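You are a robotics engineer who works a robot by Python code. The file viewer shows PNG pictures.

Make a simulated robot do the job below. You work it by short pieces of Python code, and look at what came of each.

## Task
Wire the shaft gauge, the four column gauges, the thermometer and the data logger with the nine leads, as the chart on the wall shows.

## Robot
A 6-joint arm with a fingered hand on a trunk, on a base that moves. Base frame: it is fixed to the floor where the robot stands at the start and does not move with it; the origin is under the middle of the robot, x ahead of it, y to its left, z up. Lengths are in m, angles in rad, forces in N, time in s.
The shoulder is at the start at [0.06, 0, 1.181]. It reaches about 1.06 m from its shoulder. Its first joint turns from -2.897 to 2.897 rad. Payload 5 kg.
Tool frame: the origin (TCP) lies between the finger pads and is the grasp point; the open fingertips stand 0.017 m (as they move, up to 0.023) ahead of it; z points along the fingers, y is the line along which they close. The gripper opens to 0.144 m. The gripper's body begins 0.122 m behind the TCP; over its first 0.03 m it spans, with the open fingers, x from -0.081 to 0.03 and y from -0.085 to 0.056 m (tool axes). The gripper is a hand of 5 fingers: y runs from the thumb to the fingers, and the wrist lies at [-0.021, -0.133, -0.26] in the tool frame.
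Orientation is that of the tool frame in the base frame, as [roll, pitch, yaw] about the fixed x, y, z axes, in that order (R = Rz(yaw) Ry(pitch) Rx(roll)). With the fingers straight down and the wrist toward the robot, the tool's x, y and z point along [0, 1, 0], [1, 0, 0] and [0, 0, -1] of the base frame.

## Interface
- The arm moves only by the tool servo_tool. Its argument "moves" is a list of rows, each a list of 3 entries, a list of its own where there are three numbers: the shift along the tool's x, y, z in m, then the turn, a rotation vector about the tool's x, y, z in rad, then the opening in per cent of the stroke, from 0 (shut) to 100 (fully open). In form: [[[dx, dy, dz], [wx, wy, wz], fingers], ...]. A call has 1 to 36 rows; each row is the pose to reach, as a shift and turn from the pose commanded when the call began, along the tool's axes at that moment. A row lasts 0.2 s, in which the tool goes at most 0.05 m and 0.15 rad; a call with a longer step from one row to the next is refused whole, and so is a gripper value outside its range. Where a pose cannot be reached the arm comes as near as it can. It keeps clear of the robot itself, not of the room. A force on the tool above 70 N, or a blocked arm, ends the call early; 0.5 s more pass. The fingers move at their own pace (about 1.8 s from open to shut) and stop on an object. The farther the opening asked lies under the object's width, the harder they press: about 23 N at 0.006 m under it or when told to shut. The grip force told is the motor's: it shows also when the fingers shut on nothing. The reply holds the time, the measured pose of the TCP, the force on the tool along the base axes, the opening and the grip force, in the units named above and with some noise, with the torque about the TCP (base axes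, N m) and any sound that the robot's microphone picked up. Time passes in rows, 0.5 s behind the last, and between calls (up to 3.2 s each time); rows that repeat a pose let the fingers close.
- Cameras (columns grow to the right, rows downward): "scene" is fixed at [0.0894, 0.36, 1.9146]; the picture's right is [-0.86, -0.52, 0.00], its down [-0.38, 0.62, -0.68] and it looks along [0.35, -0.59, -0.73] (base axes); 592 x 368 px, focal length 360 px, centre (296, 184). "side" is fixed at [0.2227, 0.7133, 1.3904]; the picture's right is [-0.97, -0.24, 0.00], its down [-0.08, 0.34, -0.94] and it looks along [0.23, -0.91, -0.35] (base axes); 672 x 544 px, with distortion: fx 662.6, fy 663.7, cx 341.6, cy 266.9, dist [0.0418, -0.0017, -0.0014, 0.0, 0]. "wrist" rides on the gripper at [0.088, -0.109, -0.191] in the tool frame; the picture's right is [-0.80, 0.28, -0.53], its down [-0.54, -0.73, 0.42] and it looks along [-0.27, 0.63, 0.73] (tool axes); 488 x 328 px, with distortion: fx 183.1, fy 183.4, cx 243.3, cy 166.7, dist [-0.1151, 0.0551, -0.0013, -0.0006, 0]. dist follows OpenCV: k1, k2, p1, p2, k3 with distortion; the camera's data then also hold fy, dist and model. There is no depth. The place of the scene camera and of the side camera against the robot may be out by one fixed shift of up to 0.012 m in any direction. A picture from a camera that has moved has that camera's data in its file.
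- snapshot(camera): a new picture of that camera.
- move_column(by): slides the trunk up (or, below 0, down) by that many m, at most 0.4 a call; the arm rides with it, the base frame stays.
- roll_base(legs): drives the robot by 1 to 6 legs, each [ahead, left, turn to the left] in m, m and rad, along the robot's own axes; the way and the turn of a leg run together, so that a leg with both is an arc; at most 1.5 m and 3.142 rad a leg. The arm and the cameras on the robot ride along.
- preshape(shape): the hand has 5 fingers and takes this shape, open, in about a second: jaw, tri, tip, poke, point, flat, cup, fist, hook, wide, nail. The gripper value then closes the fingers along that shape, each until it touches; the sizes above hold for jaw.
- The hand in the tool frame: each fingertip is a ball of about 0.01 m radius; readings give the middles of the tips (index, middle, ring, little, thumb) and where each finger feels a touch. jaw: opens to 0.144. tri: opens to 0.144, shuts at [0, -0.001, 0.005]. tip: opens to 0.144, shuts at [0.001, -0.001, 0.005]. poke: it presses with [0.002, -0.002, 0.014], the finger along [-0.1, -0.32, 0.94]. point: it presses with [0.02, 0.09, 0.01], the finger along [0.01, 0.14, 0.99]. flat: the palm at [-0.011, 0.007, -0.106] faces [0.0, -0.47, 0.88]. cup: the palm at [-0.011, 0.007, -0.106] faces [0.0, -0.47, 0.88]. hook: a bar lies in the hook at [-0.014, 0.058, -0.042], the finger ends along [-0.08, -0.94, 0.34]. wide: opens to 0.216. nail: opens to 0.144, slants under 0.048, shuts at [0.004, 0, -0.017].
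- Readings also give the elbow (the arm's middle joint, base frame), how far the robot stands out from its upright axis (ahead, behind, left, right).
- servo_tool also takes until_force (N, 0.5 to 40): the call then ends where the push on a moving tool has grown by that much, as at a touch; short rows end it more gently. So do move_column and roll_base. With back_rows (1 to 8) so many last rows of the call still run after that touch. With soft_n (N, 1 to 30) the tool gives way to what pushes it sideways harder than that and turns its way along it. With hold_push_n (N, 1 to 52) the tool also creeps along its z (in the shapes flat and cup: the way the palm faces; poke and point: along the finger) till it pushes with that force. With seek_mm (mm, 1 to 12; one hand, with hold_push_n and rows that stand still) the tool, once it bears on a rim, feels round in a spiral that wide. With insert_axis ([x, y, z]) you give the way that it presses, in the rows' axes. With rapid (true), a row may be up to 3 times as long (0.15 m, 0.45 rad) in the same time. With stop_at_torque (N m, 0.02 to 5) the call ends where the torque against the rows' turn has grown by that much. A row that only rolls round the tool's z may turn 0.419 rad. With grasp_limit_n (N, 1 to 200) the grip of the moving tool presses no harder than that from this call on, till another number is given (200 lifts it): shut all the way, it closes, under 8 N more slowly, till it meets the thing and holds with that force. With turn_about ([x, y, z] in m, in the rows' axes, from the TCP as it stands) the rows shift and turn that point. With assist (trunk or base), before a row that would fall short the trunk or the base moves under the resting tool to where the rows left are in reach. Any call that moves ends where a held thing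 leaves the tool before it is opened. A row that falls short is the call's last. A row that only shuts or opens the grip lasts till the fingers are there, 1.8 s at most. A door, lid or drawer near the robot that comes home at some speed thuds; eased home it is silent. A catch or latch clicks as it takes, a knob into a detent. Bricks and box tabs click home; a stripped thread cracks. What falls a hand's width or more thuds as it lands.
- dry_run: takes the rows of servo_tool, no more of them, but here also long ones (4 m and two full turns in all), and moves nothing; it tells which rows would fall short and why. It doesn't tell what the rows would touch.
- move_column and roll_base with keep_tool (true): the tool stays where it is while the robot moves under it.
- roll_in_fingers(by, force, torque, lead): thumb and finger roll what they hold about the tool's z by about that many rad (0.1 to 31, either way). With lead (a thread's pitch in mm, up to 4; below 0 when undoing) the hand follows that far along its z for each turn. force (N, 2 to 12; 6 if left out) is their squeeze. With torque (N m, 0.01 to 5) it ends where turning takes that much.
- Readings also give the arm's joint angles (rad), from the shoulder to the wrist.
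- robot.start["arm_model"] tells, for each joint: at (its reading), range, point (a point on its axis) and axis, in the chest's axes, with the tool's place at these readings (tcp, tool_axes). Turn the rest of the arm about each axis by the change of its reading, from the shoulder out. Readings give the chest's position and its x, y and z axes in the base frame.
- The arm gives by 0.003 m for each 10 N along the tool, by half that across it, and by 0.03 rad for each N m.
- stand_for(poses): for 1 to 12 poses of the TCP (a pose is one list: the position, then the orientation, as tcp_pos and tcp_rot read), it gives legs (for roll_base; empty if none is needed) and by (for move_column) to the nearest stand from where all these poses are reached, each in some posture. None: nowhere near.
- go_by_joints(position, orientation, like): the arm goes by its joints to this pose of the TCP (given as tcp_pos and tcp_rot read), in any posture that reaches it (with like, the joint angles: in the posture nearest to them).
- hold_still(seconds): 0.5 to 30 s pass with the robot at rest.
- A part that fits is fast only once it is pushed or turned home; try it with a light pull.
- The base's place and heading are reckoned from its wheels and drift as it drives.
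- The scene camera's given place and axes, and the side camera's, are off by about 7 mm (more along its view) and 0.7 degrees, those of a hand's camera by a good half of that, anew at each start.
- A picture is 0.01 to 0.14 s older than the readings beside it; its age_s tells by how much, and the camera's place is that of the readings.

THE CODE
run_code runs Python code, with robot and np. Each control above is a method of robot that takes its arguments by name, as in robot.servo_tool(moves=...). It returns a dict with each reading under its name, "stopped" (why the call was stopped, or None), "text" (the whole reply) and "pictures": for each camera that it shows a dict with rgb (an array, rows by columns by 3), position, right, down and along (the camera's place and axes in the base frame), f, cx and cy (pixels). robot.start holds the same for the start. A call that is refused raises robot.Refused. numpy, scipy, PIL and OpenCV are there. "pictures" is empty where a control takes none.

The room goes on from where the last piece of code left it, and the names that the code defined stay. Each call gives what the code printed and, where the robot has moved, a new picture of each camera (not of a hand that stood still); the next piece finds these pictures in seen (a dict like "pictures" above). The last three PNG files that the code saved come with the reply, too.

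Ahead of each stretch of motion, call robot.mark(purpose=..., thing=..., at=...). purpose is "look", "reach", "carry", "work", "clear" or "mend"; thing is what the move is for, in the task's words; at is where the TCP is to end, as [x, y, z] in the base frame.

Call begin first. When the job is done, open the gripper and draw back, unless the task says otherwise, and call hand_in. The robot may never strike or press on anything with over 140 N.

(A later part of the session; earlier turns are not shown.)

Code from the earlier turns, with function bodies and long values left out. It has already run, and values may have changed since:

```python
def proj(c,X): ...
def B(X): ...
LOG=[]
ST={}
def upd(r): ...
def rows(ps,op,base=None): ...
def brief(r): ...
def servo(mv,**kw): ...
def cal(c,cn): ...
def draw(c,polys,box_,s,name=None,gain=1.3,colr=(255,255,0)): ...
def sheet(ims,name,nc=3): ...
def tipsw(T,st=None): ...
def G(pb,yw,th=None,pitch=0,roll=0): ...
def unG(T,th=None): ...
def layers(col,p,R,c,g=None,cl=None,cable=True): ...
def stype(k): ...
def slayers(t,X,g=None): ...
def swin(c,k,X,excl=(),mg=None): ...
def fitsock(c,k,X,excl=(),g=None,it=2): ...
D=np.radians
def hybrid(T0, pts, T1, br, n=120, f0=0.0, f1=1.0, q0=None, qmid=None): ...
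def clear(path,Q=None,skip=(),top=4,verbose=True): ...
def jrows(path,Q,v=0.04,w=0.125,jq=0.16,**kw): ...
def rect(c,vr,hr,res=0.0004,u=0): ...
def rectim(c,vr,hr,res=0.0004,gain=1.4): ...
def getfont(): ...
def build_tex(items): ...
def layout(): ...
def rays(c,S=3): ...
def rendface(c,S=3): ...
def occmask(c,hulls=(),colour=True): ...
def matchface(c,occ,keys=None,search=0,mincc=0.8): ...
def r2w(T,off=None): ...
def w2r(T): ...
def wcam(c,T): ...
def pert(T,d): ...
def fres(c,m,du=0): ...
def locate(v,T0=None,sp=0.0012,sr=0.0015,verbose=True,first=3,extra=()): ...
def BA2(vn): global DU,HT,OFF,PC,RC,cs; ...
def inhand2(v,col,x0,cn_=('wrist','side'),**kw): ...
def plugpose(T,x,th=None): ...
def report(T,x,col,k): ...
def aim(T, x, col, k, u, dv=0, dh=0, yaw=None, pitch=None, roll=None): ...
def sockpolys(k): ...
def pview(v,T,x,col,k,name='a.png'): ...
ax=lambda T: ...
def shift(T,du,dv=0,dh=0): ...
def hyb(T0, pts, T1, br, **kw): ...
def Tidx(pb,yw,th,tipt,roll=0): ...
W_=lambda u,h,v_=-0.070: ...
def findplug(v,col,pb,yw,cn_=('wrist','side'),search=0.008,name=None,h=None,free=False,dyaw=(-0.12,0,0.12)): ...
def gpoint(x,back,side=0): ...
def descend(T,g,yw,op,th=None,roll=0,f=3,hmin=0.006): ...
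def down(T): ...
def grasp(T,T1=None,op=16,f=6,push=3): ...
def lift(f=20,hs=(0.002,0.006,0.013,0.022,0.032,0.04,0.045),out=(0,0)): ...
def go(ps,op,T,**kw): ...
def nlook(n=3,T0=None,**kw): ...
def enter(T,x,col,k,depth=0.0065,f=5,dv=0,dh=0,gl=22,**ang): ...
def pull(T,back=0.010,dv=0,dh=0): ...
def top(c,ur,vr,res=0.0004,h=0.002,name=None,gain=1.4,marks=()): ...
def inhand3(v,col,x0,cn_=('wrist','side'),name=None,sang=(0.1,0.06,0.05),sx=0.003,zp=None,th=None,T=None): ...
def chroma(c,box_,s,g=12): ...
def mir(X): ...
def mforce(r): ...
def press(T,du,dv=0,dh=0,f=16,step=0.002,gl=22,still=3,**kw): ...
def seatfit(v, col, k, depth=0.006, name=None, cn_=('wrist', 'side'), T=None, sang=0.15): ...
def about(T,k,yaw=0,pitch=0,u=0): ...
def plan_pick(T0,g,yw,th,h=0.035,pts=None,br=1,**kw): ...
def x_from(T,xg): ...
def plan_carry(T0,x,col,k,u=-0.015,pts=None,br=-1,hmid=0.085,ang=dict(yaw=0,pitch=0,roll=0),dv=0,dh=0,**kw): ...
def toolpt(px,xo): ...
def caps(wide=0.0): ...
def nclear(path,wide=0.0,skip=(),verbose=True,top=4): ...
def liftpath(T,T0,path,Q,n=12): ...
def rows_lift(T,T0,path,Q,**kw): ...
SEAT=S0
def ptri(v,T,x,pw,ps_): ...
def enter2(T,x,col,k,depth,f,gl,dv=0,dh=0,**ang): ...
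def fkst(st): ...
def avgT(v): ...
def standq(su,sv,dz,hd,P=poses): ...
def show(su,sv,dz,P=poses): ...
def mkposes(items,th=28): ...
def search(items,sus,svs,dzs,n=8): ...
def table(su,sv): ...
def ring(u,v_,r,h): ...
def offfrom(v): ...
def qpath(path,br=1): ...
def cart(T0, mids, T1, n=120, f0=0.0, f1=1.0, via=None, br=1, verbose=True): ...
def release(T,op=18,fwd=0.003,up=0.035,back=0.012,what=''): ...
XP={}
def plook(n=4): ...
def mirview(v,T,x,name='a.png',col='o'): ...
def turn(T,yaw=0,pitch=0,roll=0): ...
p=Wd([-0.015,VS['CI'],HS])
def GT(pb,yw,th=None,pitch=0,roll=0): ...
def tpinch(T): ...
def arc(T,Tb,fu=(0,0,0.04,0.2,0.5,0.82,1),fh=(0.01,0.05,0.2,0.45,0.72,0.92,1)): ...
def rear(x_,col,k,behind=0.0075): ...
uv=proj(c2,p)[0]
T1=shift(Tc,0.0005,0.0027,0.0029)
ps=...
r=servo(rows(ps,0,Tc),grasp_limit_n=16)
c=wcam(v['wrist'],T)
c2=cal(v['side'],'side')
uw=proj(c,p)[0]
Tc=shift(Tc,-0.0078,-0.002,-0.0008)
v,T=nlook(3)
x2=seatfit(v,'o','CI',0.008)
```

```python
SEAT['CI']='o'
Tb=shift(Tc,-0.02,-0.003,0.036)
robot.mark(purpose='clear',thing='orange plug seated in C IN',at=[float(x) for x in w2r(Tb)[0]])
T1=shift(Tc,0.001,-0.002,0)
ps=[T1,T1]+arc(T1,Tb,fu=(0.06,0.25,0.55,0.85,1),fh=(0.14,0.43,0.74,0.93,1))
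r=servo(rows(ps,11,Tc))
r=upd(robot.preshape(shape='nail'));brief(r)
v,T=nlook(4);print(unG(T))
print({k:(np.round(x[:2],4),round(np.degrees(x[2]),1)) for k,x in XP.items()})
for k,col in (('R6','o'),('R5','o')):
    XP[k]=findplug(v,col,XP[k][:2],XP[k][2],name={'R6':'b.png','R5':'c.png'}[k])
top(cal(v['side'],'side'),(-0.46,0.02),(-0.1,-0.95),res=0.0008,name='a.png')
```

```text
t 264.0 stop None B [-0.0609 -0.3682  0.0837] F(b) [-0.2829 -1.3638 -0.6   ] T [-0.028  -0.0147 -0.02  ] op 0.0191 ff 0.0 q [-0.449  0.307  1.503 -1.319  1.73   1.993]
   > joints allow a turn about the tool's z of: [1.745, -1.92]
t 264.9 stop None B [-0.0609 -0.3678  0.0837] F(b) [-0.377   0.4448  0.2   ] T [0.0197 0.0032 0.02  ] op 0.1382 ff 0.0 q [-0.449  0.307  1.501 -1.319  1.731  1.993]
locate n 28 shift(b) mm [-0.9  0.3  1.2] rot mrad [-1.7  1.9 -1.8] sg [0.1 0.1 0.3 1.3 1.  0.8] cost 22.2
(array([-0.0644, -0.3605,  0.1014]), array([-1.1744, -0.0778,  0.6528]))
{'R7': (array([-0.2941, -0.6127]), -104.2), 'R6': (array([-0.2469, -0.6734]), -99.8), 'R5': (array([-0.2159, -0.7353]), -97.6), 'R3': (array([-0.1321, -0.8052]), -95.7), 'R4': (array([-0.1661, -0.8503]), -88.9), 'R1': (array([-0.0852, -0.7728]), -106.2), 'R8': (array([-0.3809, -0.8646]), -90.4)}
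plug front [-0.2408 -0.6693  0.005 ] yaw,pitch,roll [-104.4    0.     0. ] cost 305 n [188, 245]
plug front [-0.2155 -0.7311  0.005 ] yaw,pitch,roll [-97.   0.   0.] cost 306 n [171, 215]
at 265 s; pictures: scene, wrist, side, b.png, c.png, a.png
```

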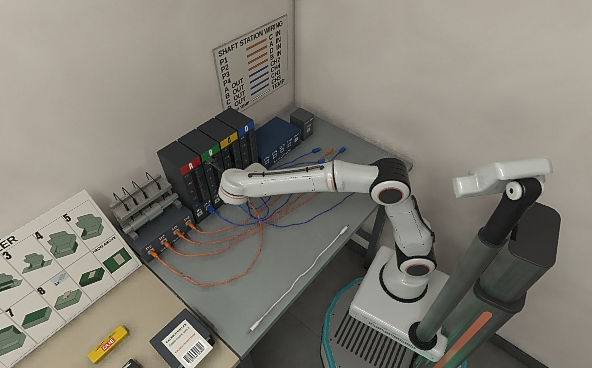

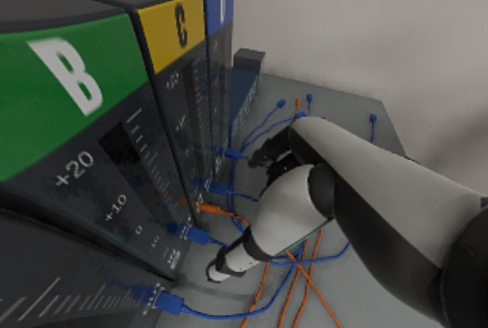

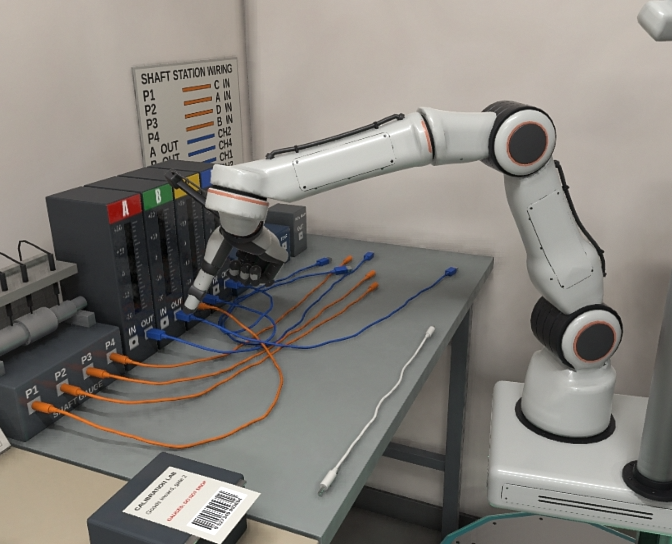

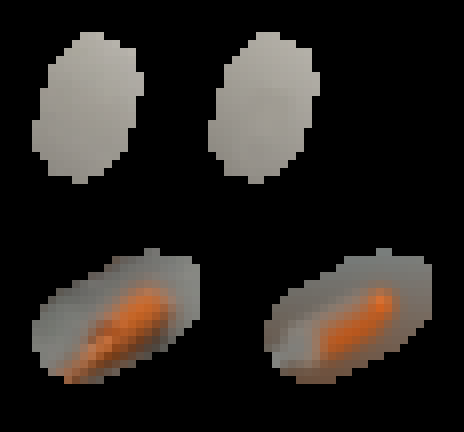

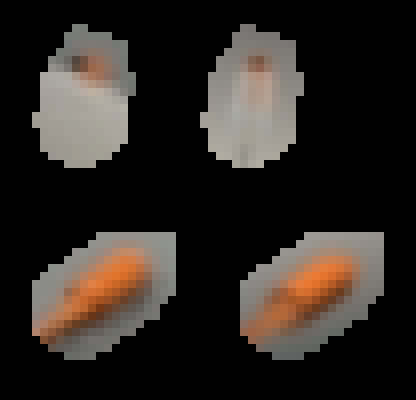

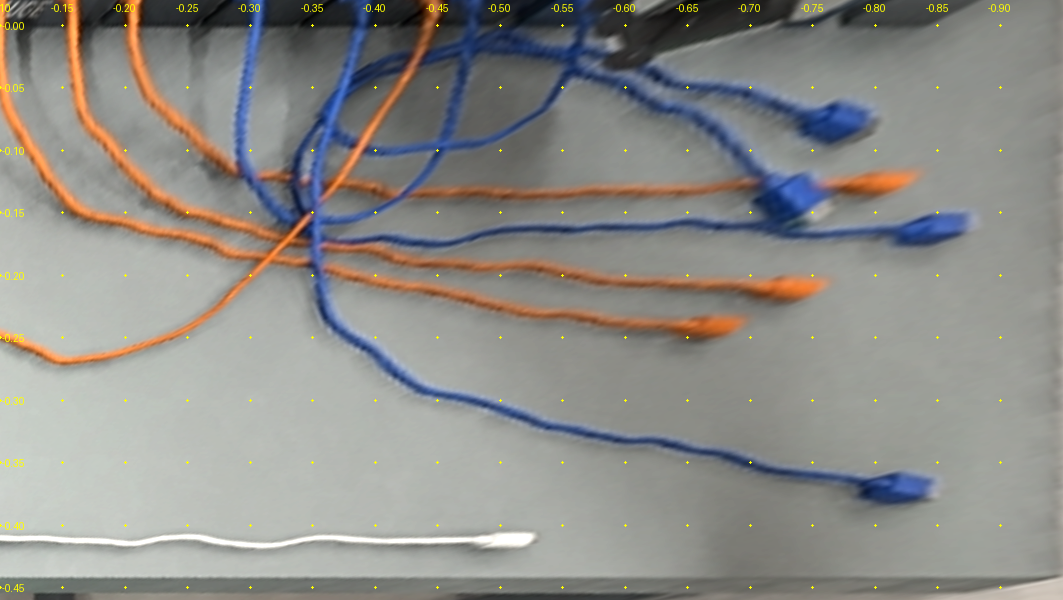

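```python
XP['R6']=findplug(v,'o',(-0.244,-0.675),D(-98),cn_=('side','scene'),name='b.png')
XP['R5']=findplug(v,'o',(-0.213,-0.738),D(-94),cn_=('side','scene'),name='c.png')
xg=XP['R6'];g=gpoint(xg,0.023);yw=xg[2]-D(3)
T1=G([*g,0.032],yw)
path,Q=cart(T,[(-0.12,-0.43,0.1),(-0.215,-0.60,0.07)],T1,f0=0.05,f1=0.95)
ps=jrows(path,Q);print(len(ps))
```

```text
plug front [-0.2452 -0.6729  0.005 ] yaw,pitch,roll [-94.3   0.    0. ] cost 874 n [221, 147]
plug front [-0.2166 -0.7332  0.005 ] yaw,pitch,roll [-99.4   0.    0. ] cost 641 n [222, 144]
clear [(('lit', 'table'), 0.028, 119), (('wrist', 'cols'), 0.028, 109), (('ring', 'table'), 0.033, 119), (('ring2', 'table'), 0.037, 119), (('mid', 'table'), 0.038, 119)]
plug clear mm [(('idx', 'CI'), 48.9, 0), (('thumb', 'CI'), 49.5, 0), (('thumb', 'BO'), 52.4, 0), (('idx', 'CO'), 52.7, 3)]
qmin [-0.45  0.23  1.51 -1.45  1.71  1.99] qmax [ 0.14  0.37  1.61 -1.26  2.6   2.52]
17
at 265 s; pictures: b.png, c.png
```

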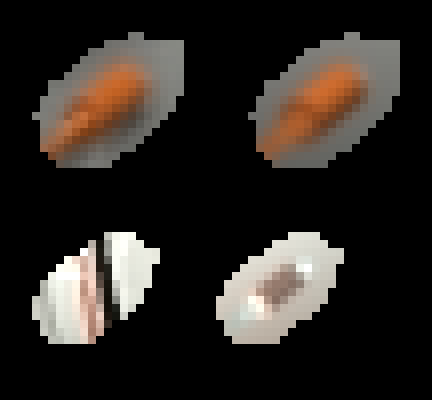

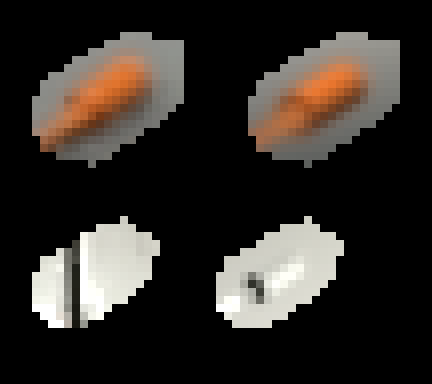

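```python
xg=np.array([-0.2455,-0.674,D(-97),0.005,0,0]);g=gpoint(xg,0.023);yw=xg[2]-D(3)
T1=G([*g,0.032],yw)
path,Q=cart(T,[(-0.12,-0.43,0.1),(-0.215,-0.60,0.07)],T1,f0=0.05,f1=0.95)
ps=jrows(path,Q)
robot.mark(purpose='reach',thing='free orange plug of the P2 lead',at=[float(x) for x in w2r(G([*g,0.0112],yw))[0]])
r=go(ps,13.5,T)
v,T=plook(4);print(unG(T))
xg=findplug(v,'o',xg[:2],xg[2],cn_=('wrist',),name='b.png');print(x_from(T,xg))
```

```text
clear [(('wrist', 'cols'), 0.023, 107), (('lit', 'table'), 0.028, 119), (('ring', 'table'), 0.033, 119), (('ring2', 'table'), 0.037, 119), (('mid', 'table'), 0.038, 119)]
plug clear mm [(('idx', 'CI'), 48.9, 0), (('thumb', 'CI'), 49.5, 0), (('thumb', 'BO'), 52.4, 0), (('idx', 'CO'), 52.7, 3)]
qmin [-0.45  0.23  1.5  -1.46  1.71  1.99] qmax [ 0.15  0.39  1.61 -1.26  2.64  2.52]
t 268.9 stop None B [-0.2471 -0.6618  0.0119] F(b) [-0.3963 -0.673  -0.9   ] T [ 0.0131 -0.0181 -0.03  ] op 0.0184 ff 0.1 q [ 0.148  0.38   1.578 -1.257  2.48   2.529]
   > joints allow a turn about the tool's z of: [0.349, -5.585]
(array([-0.2418, -0.6531,  0.0296]), array([-99.6271,  -0.0917,   0.1402]))
plug front [-0.2413 -0.6743  0.005 ] yaw,pitch,roll [-92.   0.   0.] cost 173 n [374]
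[ 0.0209  0.004  -0.0246  0.133   0.0013 -0.0026]
at 269 s; pictures: scene, wrist, side, b.png
```

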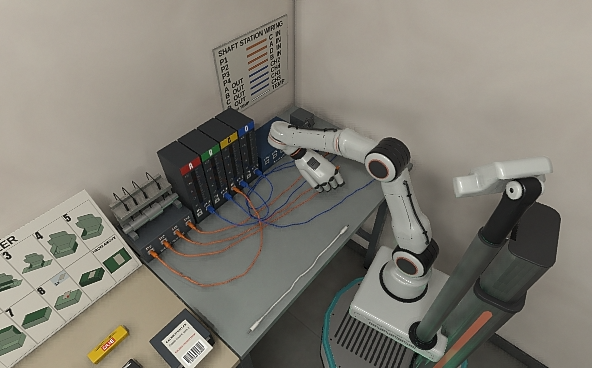

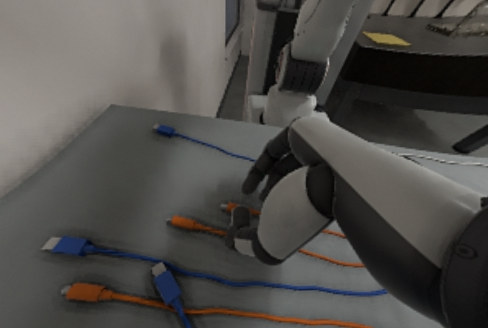

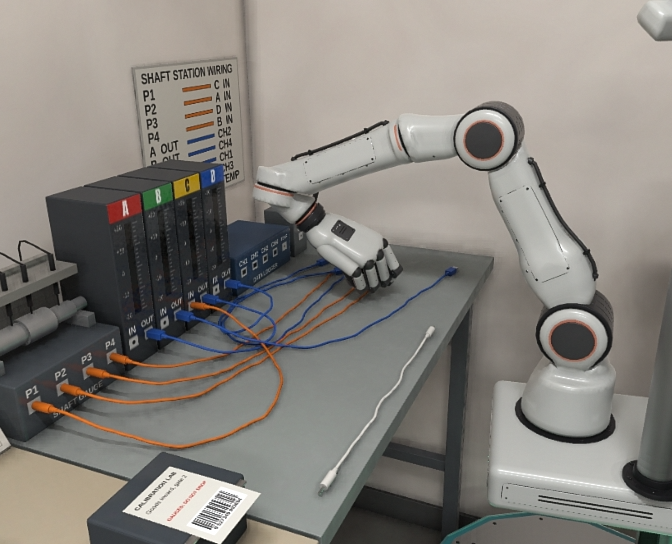

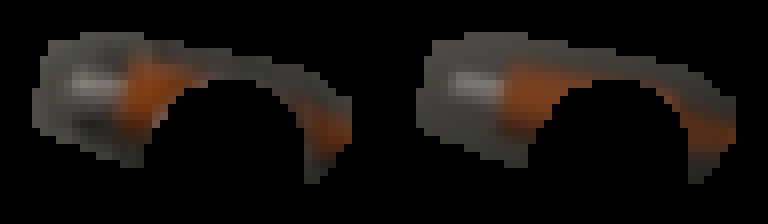

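```python
g=gpoint(xg,0.0235);yw=xg[2]-D(3.5)
clear([G([*g,0.0112],yw)])
r=descend(T,g,yw,13.5)
v,T=plook(3);print(unG(T))
xg2=findplug(v,'o',xg[:2],xg[2],cn_=('wrist',),search=0,name='b.png');print(x_from(T,xg2))
```

```text
clear [(('lit', 'table'), 0.007, 0), (('ring', 'table'), 0.013, 0), (('ring2', 'table'), 0.016, 0), (('mid', 'table'), 0.017, 0)]
t 271.3 stop stopped in row 9: the force on the tool changed by as much as was asked; the commanded pose now lies on the row's line, as far along as the tool got B [-0.2465 -0.6604 -0.0076] F(b) [-0.1812 -0.1311  0.7   ] T [ 0.0133  0.0427 -0.01  ] op 0.0196 ff 0.1 q [ 0.127  0.384  1.625 -1.203  2.368  2.583]
   > touch: [-, -, -, -, [-0.0031, -0.0191, -0.0072]]
   > joints allow a turn about the tool's z of: [0.349, -3.316]
   > stopped in row 9: the force on the tool changed by as much as was asked; the commanded pose now lies on the row's line, as far along as the tool got
(array([-0.2406, -0.6516,  0.0096]), array([-95.834 ,  -0.0344,  -0.0036]))
plug front [-0.2415 -0.6741  0.005 ] yaw,pitch,roll [-91.1   0.    0. ] cost 243 n [580]
[ 0.0225  0.0014 -0.0046  0.0832  0.0006  0.    ]
at 271 s; pictures: scene, wrist, side, b.png
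```

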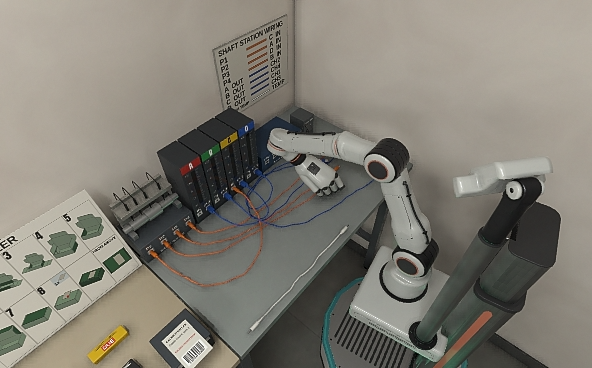

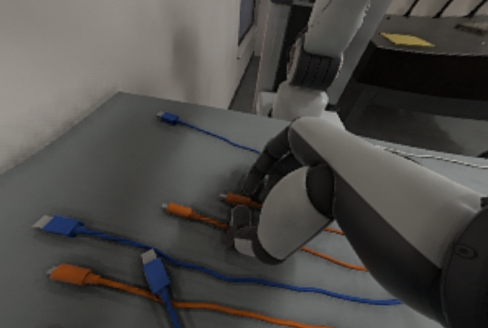

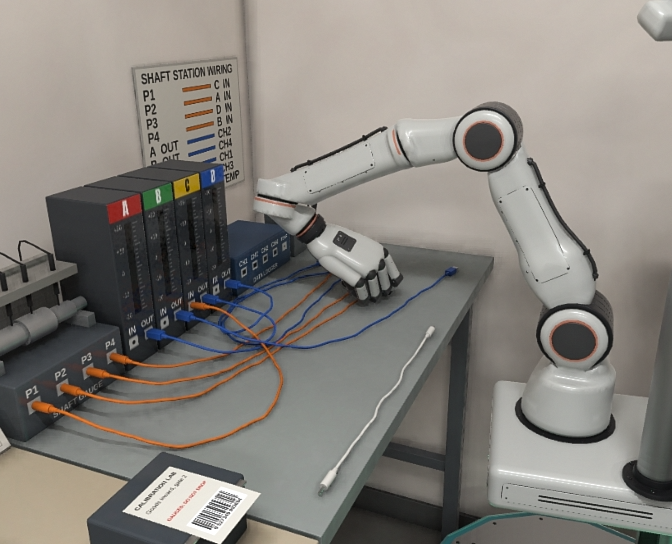

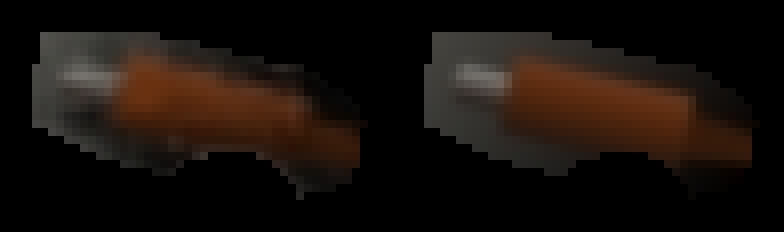

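```python
g=gpoint(xg2,0.0245);ub,e=unG(T);T1=shift(T,g[0]-ub[0],g[1]-ub[1],0)
r=grasp(T,T1,op=13.5,f=4)
v,T=plook(4);print(unG(T))
xg3=findplug(v,'o',xg2[:2],xg2[2],cn_=('wrist',),search=0,name='b.png');xh=x_from(T,xg3);print(xh)
x0=np.array([xh[0],xh[1],-0.007,xh[3],D(1.5),0])
T1=aim(T,x0,'o','AI',-0.013,yaw=0,pitch=0,roll=0);print(unG(T1))
T0=shift(T,0,0,0.025)
path,Q=cart(T0,[(-0.25,-0.56,0.075),(-0.23,-0.38,0.085),(-0.13,-0.225,0.07)],T1,f0=0.03,f1=0.88)
```

```text
t 272.8 stop None B [-0.2463 -0.6581 -0.0081] F(b) [0.5936 0.7054 1.1   ] T [ 0.0295 -0.056   0.    ] op 0.0069 ff 3.8 q [ 0.122  0.386  1.627 -1.197  2.367  2.588]
   > mean force: [0.85, 0.3, 2.53]
   > touch: [[0.0026, 0.0035, -0.0142], -, -, -, [0.0, -0.0122, -0.0123]]
   > joints allow a turn about the tool's z of: [0.349, -3.316]
[0.0051, 0.0115, -0.0166] [0.0039, -0.0168, -0.0179]
(array([-0.2407, -0.6489,  0.01  ]), array([-95.7897,  -0.0403,   0.0199]))
plug front [-0.2419 -0.6742  0.005 ] yaw,pitch,roll [-94.8   0.    0. ] cost 320 n [464]
[ 0.0252  0.0013 -0.005   0.0167  0.0007 -0.0004]
(array([-0.0472, -0.2019,  0.0517]), array([-0.9576, -1.4998, -0.0251]))
clear [(('lit', 'table'), 0.031, 0), (('thumb', 'cols'), 0.036, 119), (('ring', 'table'), 0.036, 0), (('ip', 'gauge'), 0.037, 119), (('thumb', 'gauge'), 0.037, 119)]
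plug clear mm [(('idx2', 'AO'), 2.5, 119), (('idx', 'AO'), 2.6, 119), (('thumb', 'P4'), 3.1, 119), (('mid', 'AO'), 23.4, 119)]
qmin [-0.7   0.26  1.   -1.44  1.99  1.89] qmax [ 0.13  0.72  1.62 -1.28  2.6   2.5 ]
at 273 s; pictures: scene, wrist, side, b.png
```

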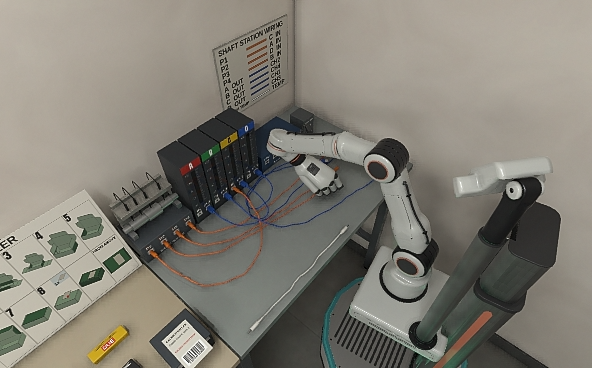

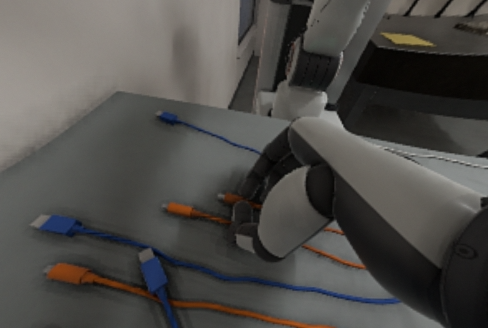

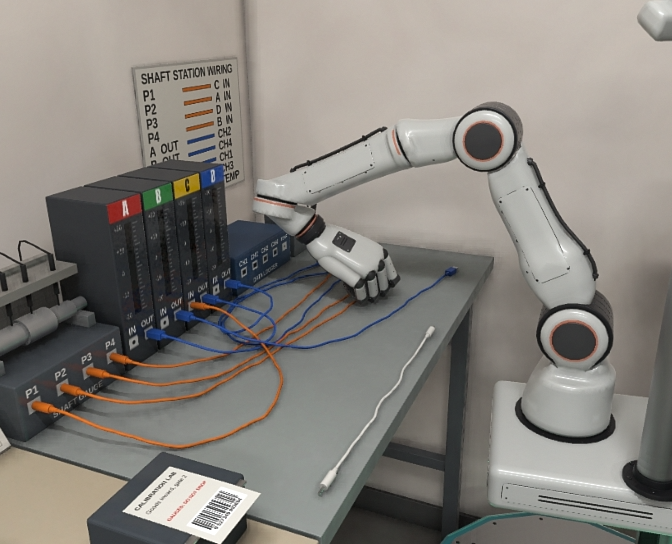

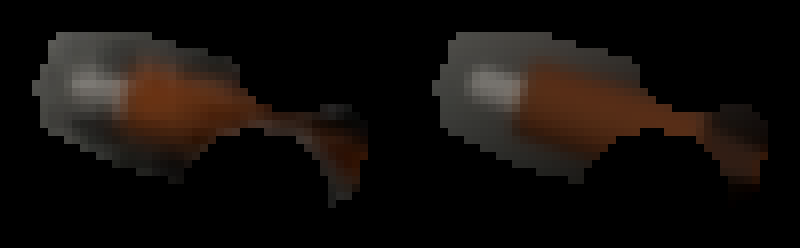

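```python
T1=aim(T,x0,'o','AI',-0.014,dh=0.0005,yaw=0,pitch=0,roll=0)
path,Q=cart(T0,[(-0.25,-0.56,0.075),(-0.23,-0.38,0.085),(-0.13,-0.225,0.07)],T1,f0=0.03,f1=0.88,verbose=False)
ps=rows_lift(T,T0,path,Q,v=0.035);print(len(ps))
robot.mark(purpose='carry',thing='orange plug of the P2 lead to A IN',at=[float(x) for x in w2r(aim(T,x0,'o','AI',0.0045,yaw=0,pitch=0,roll=0))[0]])
r=go(ps,0,T) if False else None
mv=rows(ps,0,T);print(robot.dry_run(moves=mv)['text'][:80])
r=servo(mv,grasp_limit_n=4);print(r['fingertips'][0],r['fingertips'][4])
v,T=nlook(4);print(unG(T))
x=inhand3(v,'o',x0,name='b.png');report(T,x,'o','AI');pview(v,T,x,'o','AI')
```

```text
22
every row is in reach
fingertips at the last pose, as now bent (base frame): [[0
t 277.7 stop None B [-0.0456 -0.2072  0.0349] F(b) [-0.542   0.2151  0.3   ] T [ 0.0163 -0.0379  0.04  ] op 0.004 ff 2.8 q [-0.632  0.717  1.005 -1.424  2.023  1.894]
   > touch: [[0.0001, 0.0041, -0.0092], -, -, -, [0.0017, -0.0067, -0.0085]]
   > joints allow a turn about the tool's z of: [0.698, -2.094]
[0.0056, 0.0116, -0.0148] [0.0033, -0.0153, -0.0173]
locate n 15 shift(b) mm [-0.2  0.5 -0.6] rot mrad [ 3.6  0.6 -0.6] sg [0.1 0.2 0.4 1.7 1.3 0.9] cost 24.4
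(array([-0.0494, -0.1994,  0.0514]), array([-0.9435, -1.5236, -0.0901]))
in hand mm [25.9  1.6 -6.6] [2.2 1.9 0. ] at pinch y,z [ 0.6 -7.4] prior [ 0.2 -6.1] shift [ 0.   0.1 -0.1] cost 598
tip-socket mm [-14.6   2.9   0.2] yaw,pitch,roll [ 1.3  0.3 -0. ]
at 278 s; pictures: scene, wrist, side, b.png, a.png
```

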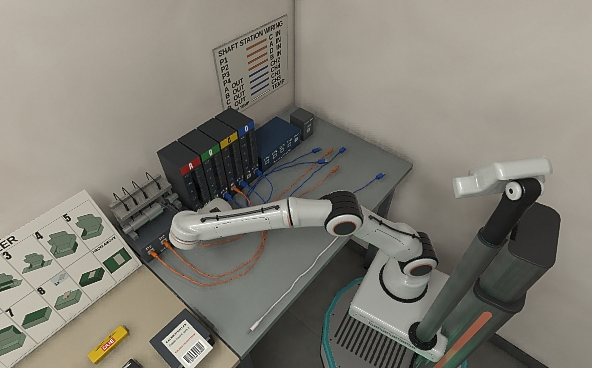

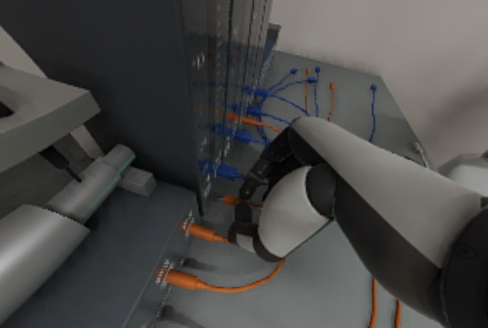

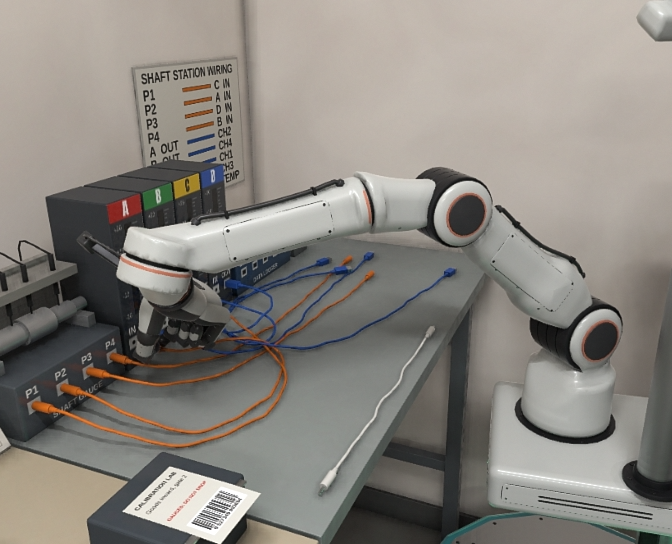

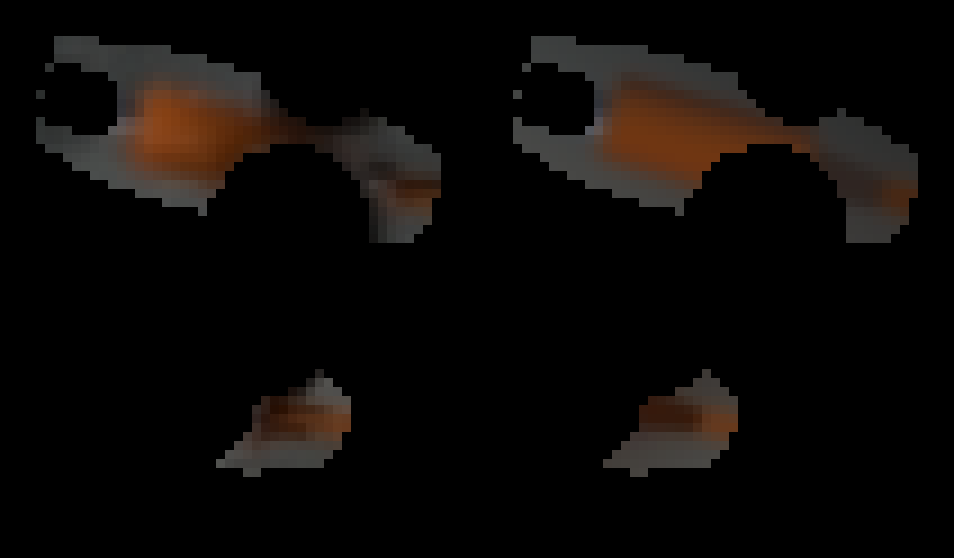

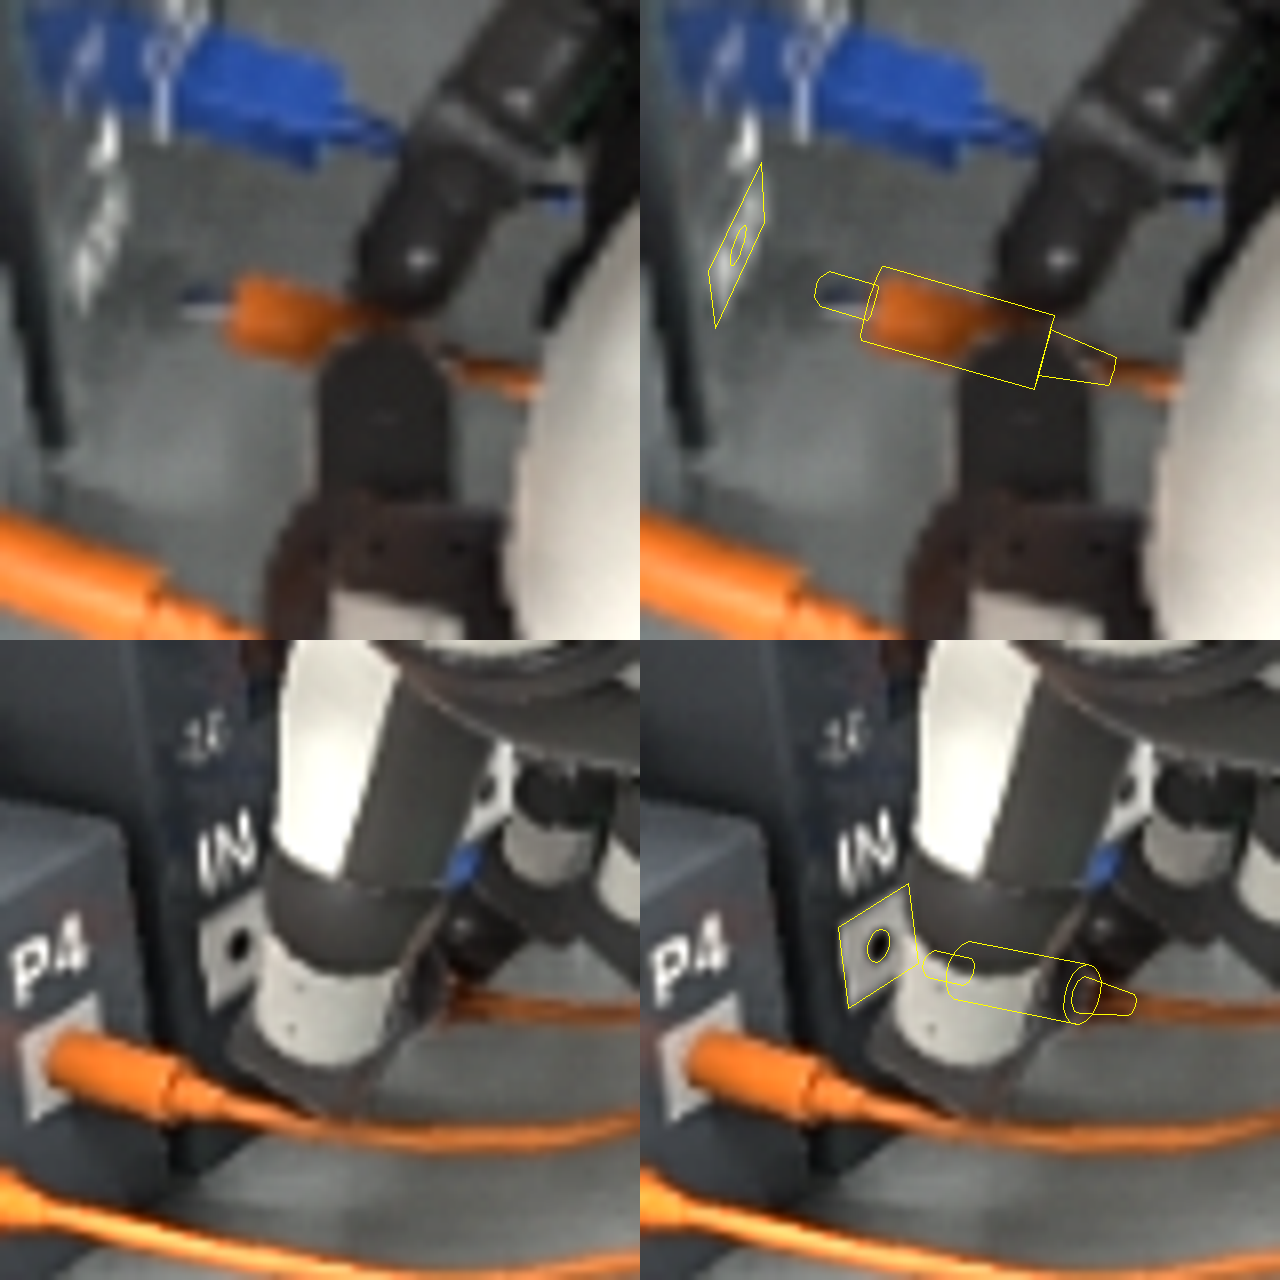

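```python
x=x+np.array([0,0.0007,-0.0004,0,0,0])
for dep in (0.002,0.0045): nclear([aim(T,x,'o','AI',dep,yaw=0,pitch=-1)])
r,Tc=enter2(T,x,'o','AI',0.003,2.5,5,yaw=0,pitch=-1)
v,T=nlook(4);print(unG(T),unG(Tc),r['fingertips'][0],r['fingertips'][4])
x1=inhand3(v,'o',x,name='b.png');report(T,x1,'o','AI');pview(v,T,x1,'o','AI')
```

```text
plug clear mm [(('idx', 'AO'), 0.4, 0), (('thumb', 'P4'), 1.8, 0), (('idx2', 'AO'), 2.4, 0), (('mid', 'AO'), 15.6, 0)]
plug clear mm [(('idx', 'AO'), -0.9, 0), (('thumb', 'P4'), 0.6, 0), (('idx2', 'AO'), 1.1, 0), (('mid', 'AO'), 14.5, 0)]
tip-socket mm [-14.6   3.6  -0.2] yaw,pitch,roll [ 1.3  0.3 -0. ]
t 279.7 stop stopped in row 6: the force on the tool changed by as much as was asked; the commanded pose now lies on the row's line, as far along as the tool got B [-0.0298 -0.2091  0.0349] F(b) [-0.0339 -0.4109  0.5   ] T [-0.0214  0.0066 -0.03  ] op 0.004 ff 2.5 q [-0.609  0.794  0.867 -1.459  2.105  1.798]
   > touch: [[0.002, 0.0095, -0.0091], -, -, -, [0.0021, -0.007, -0.0081]]
   > joints allow a turn about the tool's z of: [0.349, -2.094]
   > stopped in row 6: the force on the tool changed by as much as was asked; the commanded pose now lies on the row's line, as far along as the tool got
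locate n 8 shift(b) mm [-0.4 -0.2  1.2] rot mrad [ 0.2  0.9 -1.4] sg [0.2 0.3 0.7 1.5 1.5 1.3] cost 10.5
(array([-0.0332, -0.2012,  0.0537]), array([-2.4949, -2.778 , -0.1862])) (array([-0.0317, -0.2023,  0.0524]), array([-2.249 , -2.8585, -0.1425])) [0.0056, 0.0116, -0.0148] [0.0033, -0.0153, -0.0173]
in hand mm [25.5  0.2 -7.1] [-0.1  3.2  0. ] at pinch y,z [ 0.3 -8.5] prior [ 0.2 -6.1] shift [-0.1  0.1 -0.4] cost 592
tip-socket mm [ 0.9 -1.5  1.4] yaw,pitch,roll [-2.6  0.5 -0.2]
at 280 s; pictures: scene, wrist, side, b.png, a.png
```

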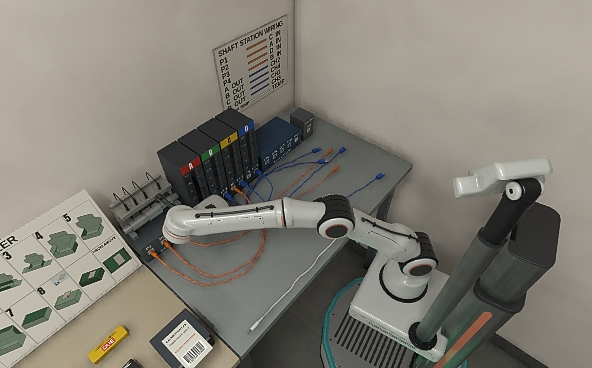

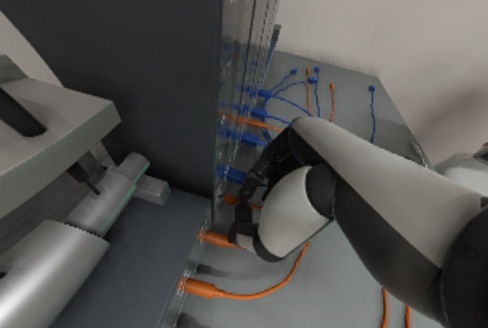

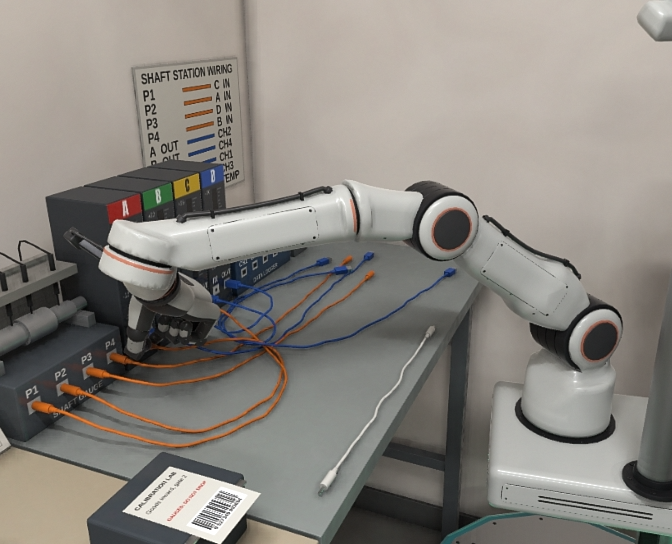

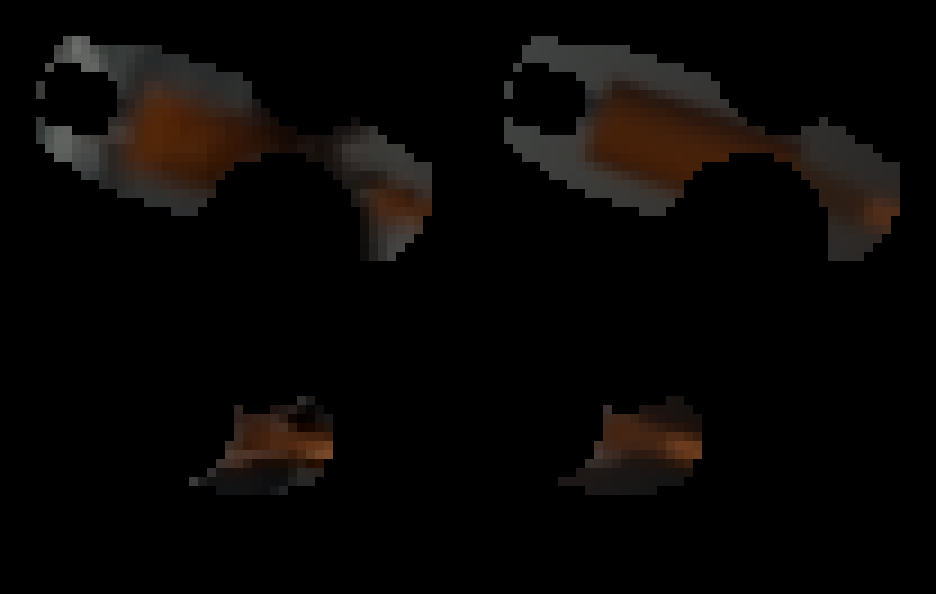

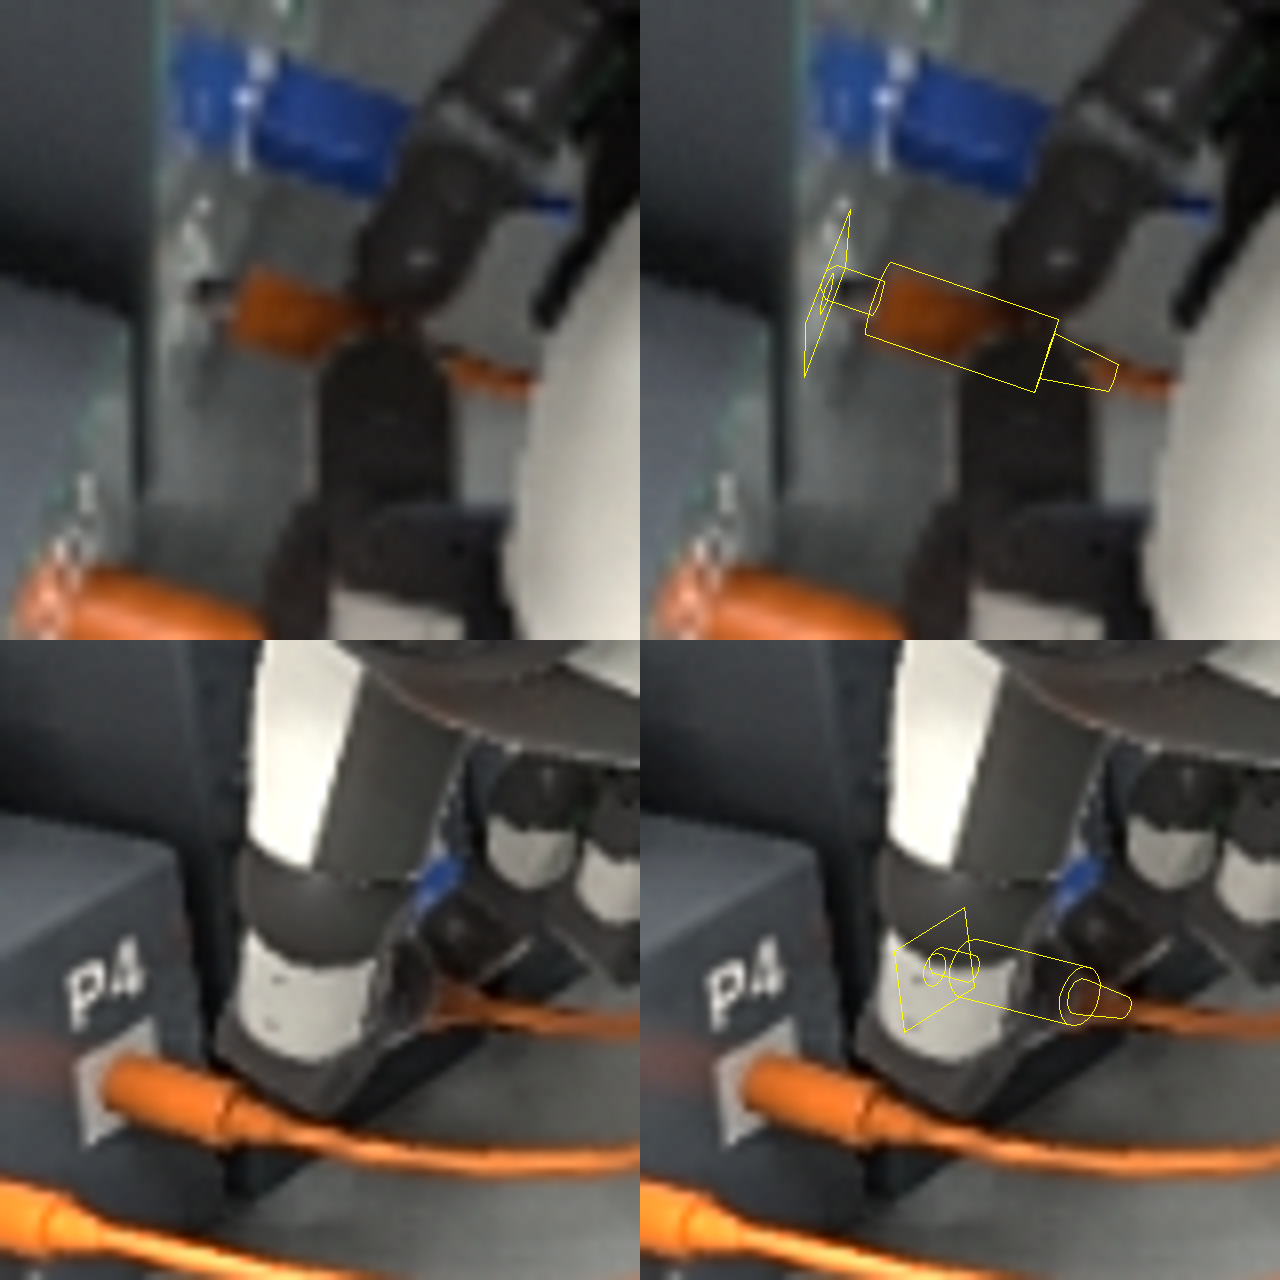

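```python
v,T=nlook(10);print(unG(T))
c=wcam(v['wrist'],T);p_,R_=plugpose(T,x);pol=[X for X,_ in layers('o',p_,R_,c,cable=False) if len(X)>4]+sockpolys('AI')+sockpolys('AO')+sockpolys('P4')
sheet([draw(c,[],(198,165,248,245),14,gain=2.2),draw(c,pol,(198,165,248,245),14,gain=2.2)],'a.png',2)
report(T,x,'o','AI');x_=seatfit(v,'o','AI',0.001,name='c.png')
print(LOG[-1]['text'])
```

```text
locate n 8 shift(b) mm [-0.4 -0.2  1.2] rot mrad [ 0.3  0.9 -1.5] sg [0.2 0.3 0.7 1.5 1.5 1.3] cost 10.6
(array([-0.0332, -0.2012,  0.0537]), array([-2.4964, -2.7806, -0.1822]))
tip-socket mm [1.5 0.9 1.3] yaw,pitch,roll [-0.2 -0.9 -0.1]
seat depth mm 1.0 of 9.1 yaw,pitch [0.6 0.6] shifts [ 0.1 -0.1  0.1 -0.1 -0.1 -0. ] cost 710
time: 279.7
tcp_pos: [0.7563, -0.1564, 0.8969]
tcp_rot: [3.137, -0.45, -0.208]
force: [-0.1, -0.4, 0.5]
torque: [-0.02, 0.01, -0.03]
opening: 0.004
finger_force: 2.5
shape: nail
fingertips: [[0.0056, 0.0116, -0.0148], [-0.0119, -0.0043, -0.0765], [-0.0357, -0.0085, -0.0873], [-0.0507, -0.0108, -0.0953], [0.0033, -0.0153, -0.0173]]
touch: [[0.002, 0.0095, -0.0091], -, -, -, [0.0021, -0.007, -0.0081]]
joint angles: [-0.609, 0.794, 0.0, 0.867, -1.459, 2.105, 1.798]
elbow: [0.3114, -0.2308, 1.1172]
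joints allow a turn about the tool's z of: [0.349, -2.094]
trunk travel left (down, up): [-0.31, 0.28]
robot x, y, heading: [0.0245, -0.388, -0.005]
stands out: [0.763, 0.319, 0.449, 0.319]
chest position: [0.0243, -0.3867, 0.9006]
chest axes: [[1.0, -0.0091, -0.0013], [0.0091, 1.0, -0.0014], [0.0013, 0.0014, 1.0]]
stopped in row 6: the force on the tool changed by as much as was asked; the commanded pose now lies on the row's line, as far along as the tool got
at 280 s; pictures: a.png, c.png
```

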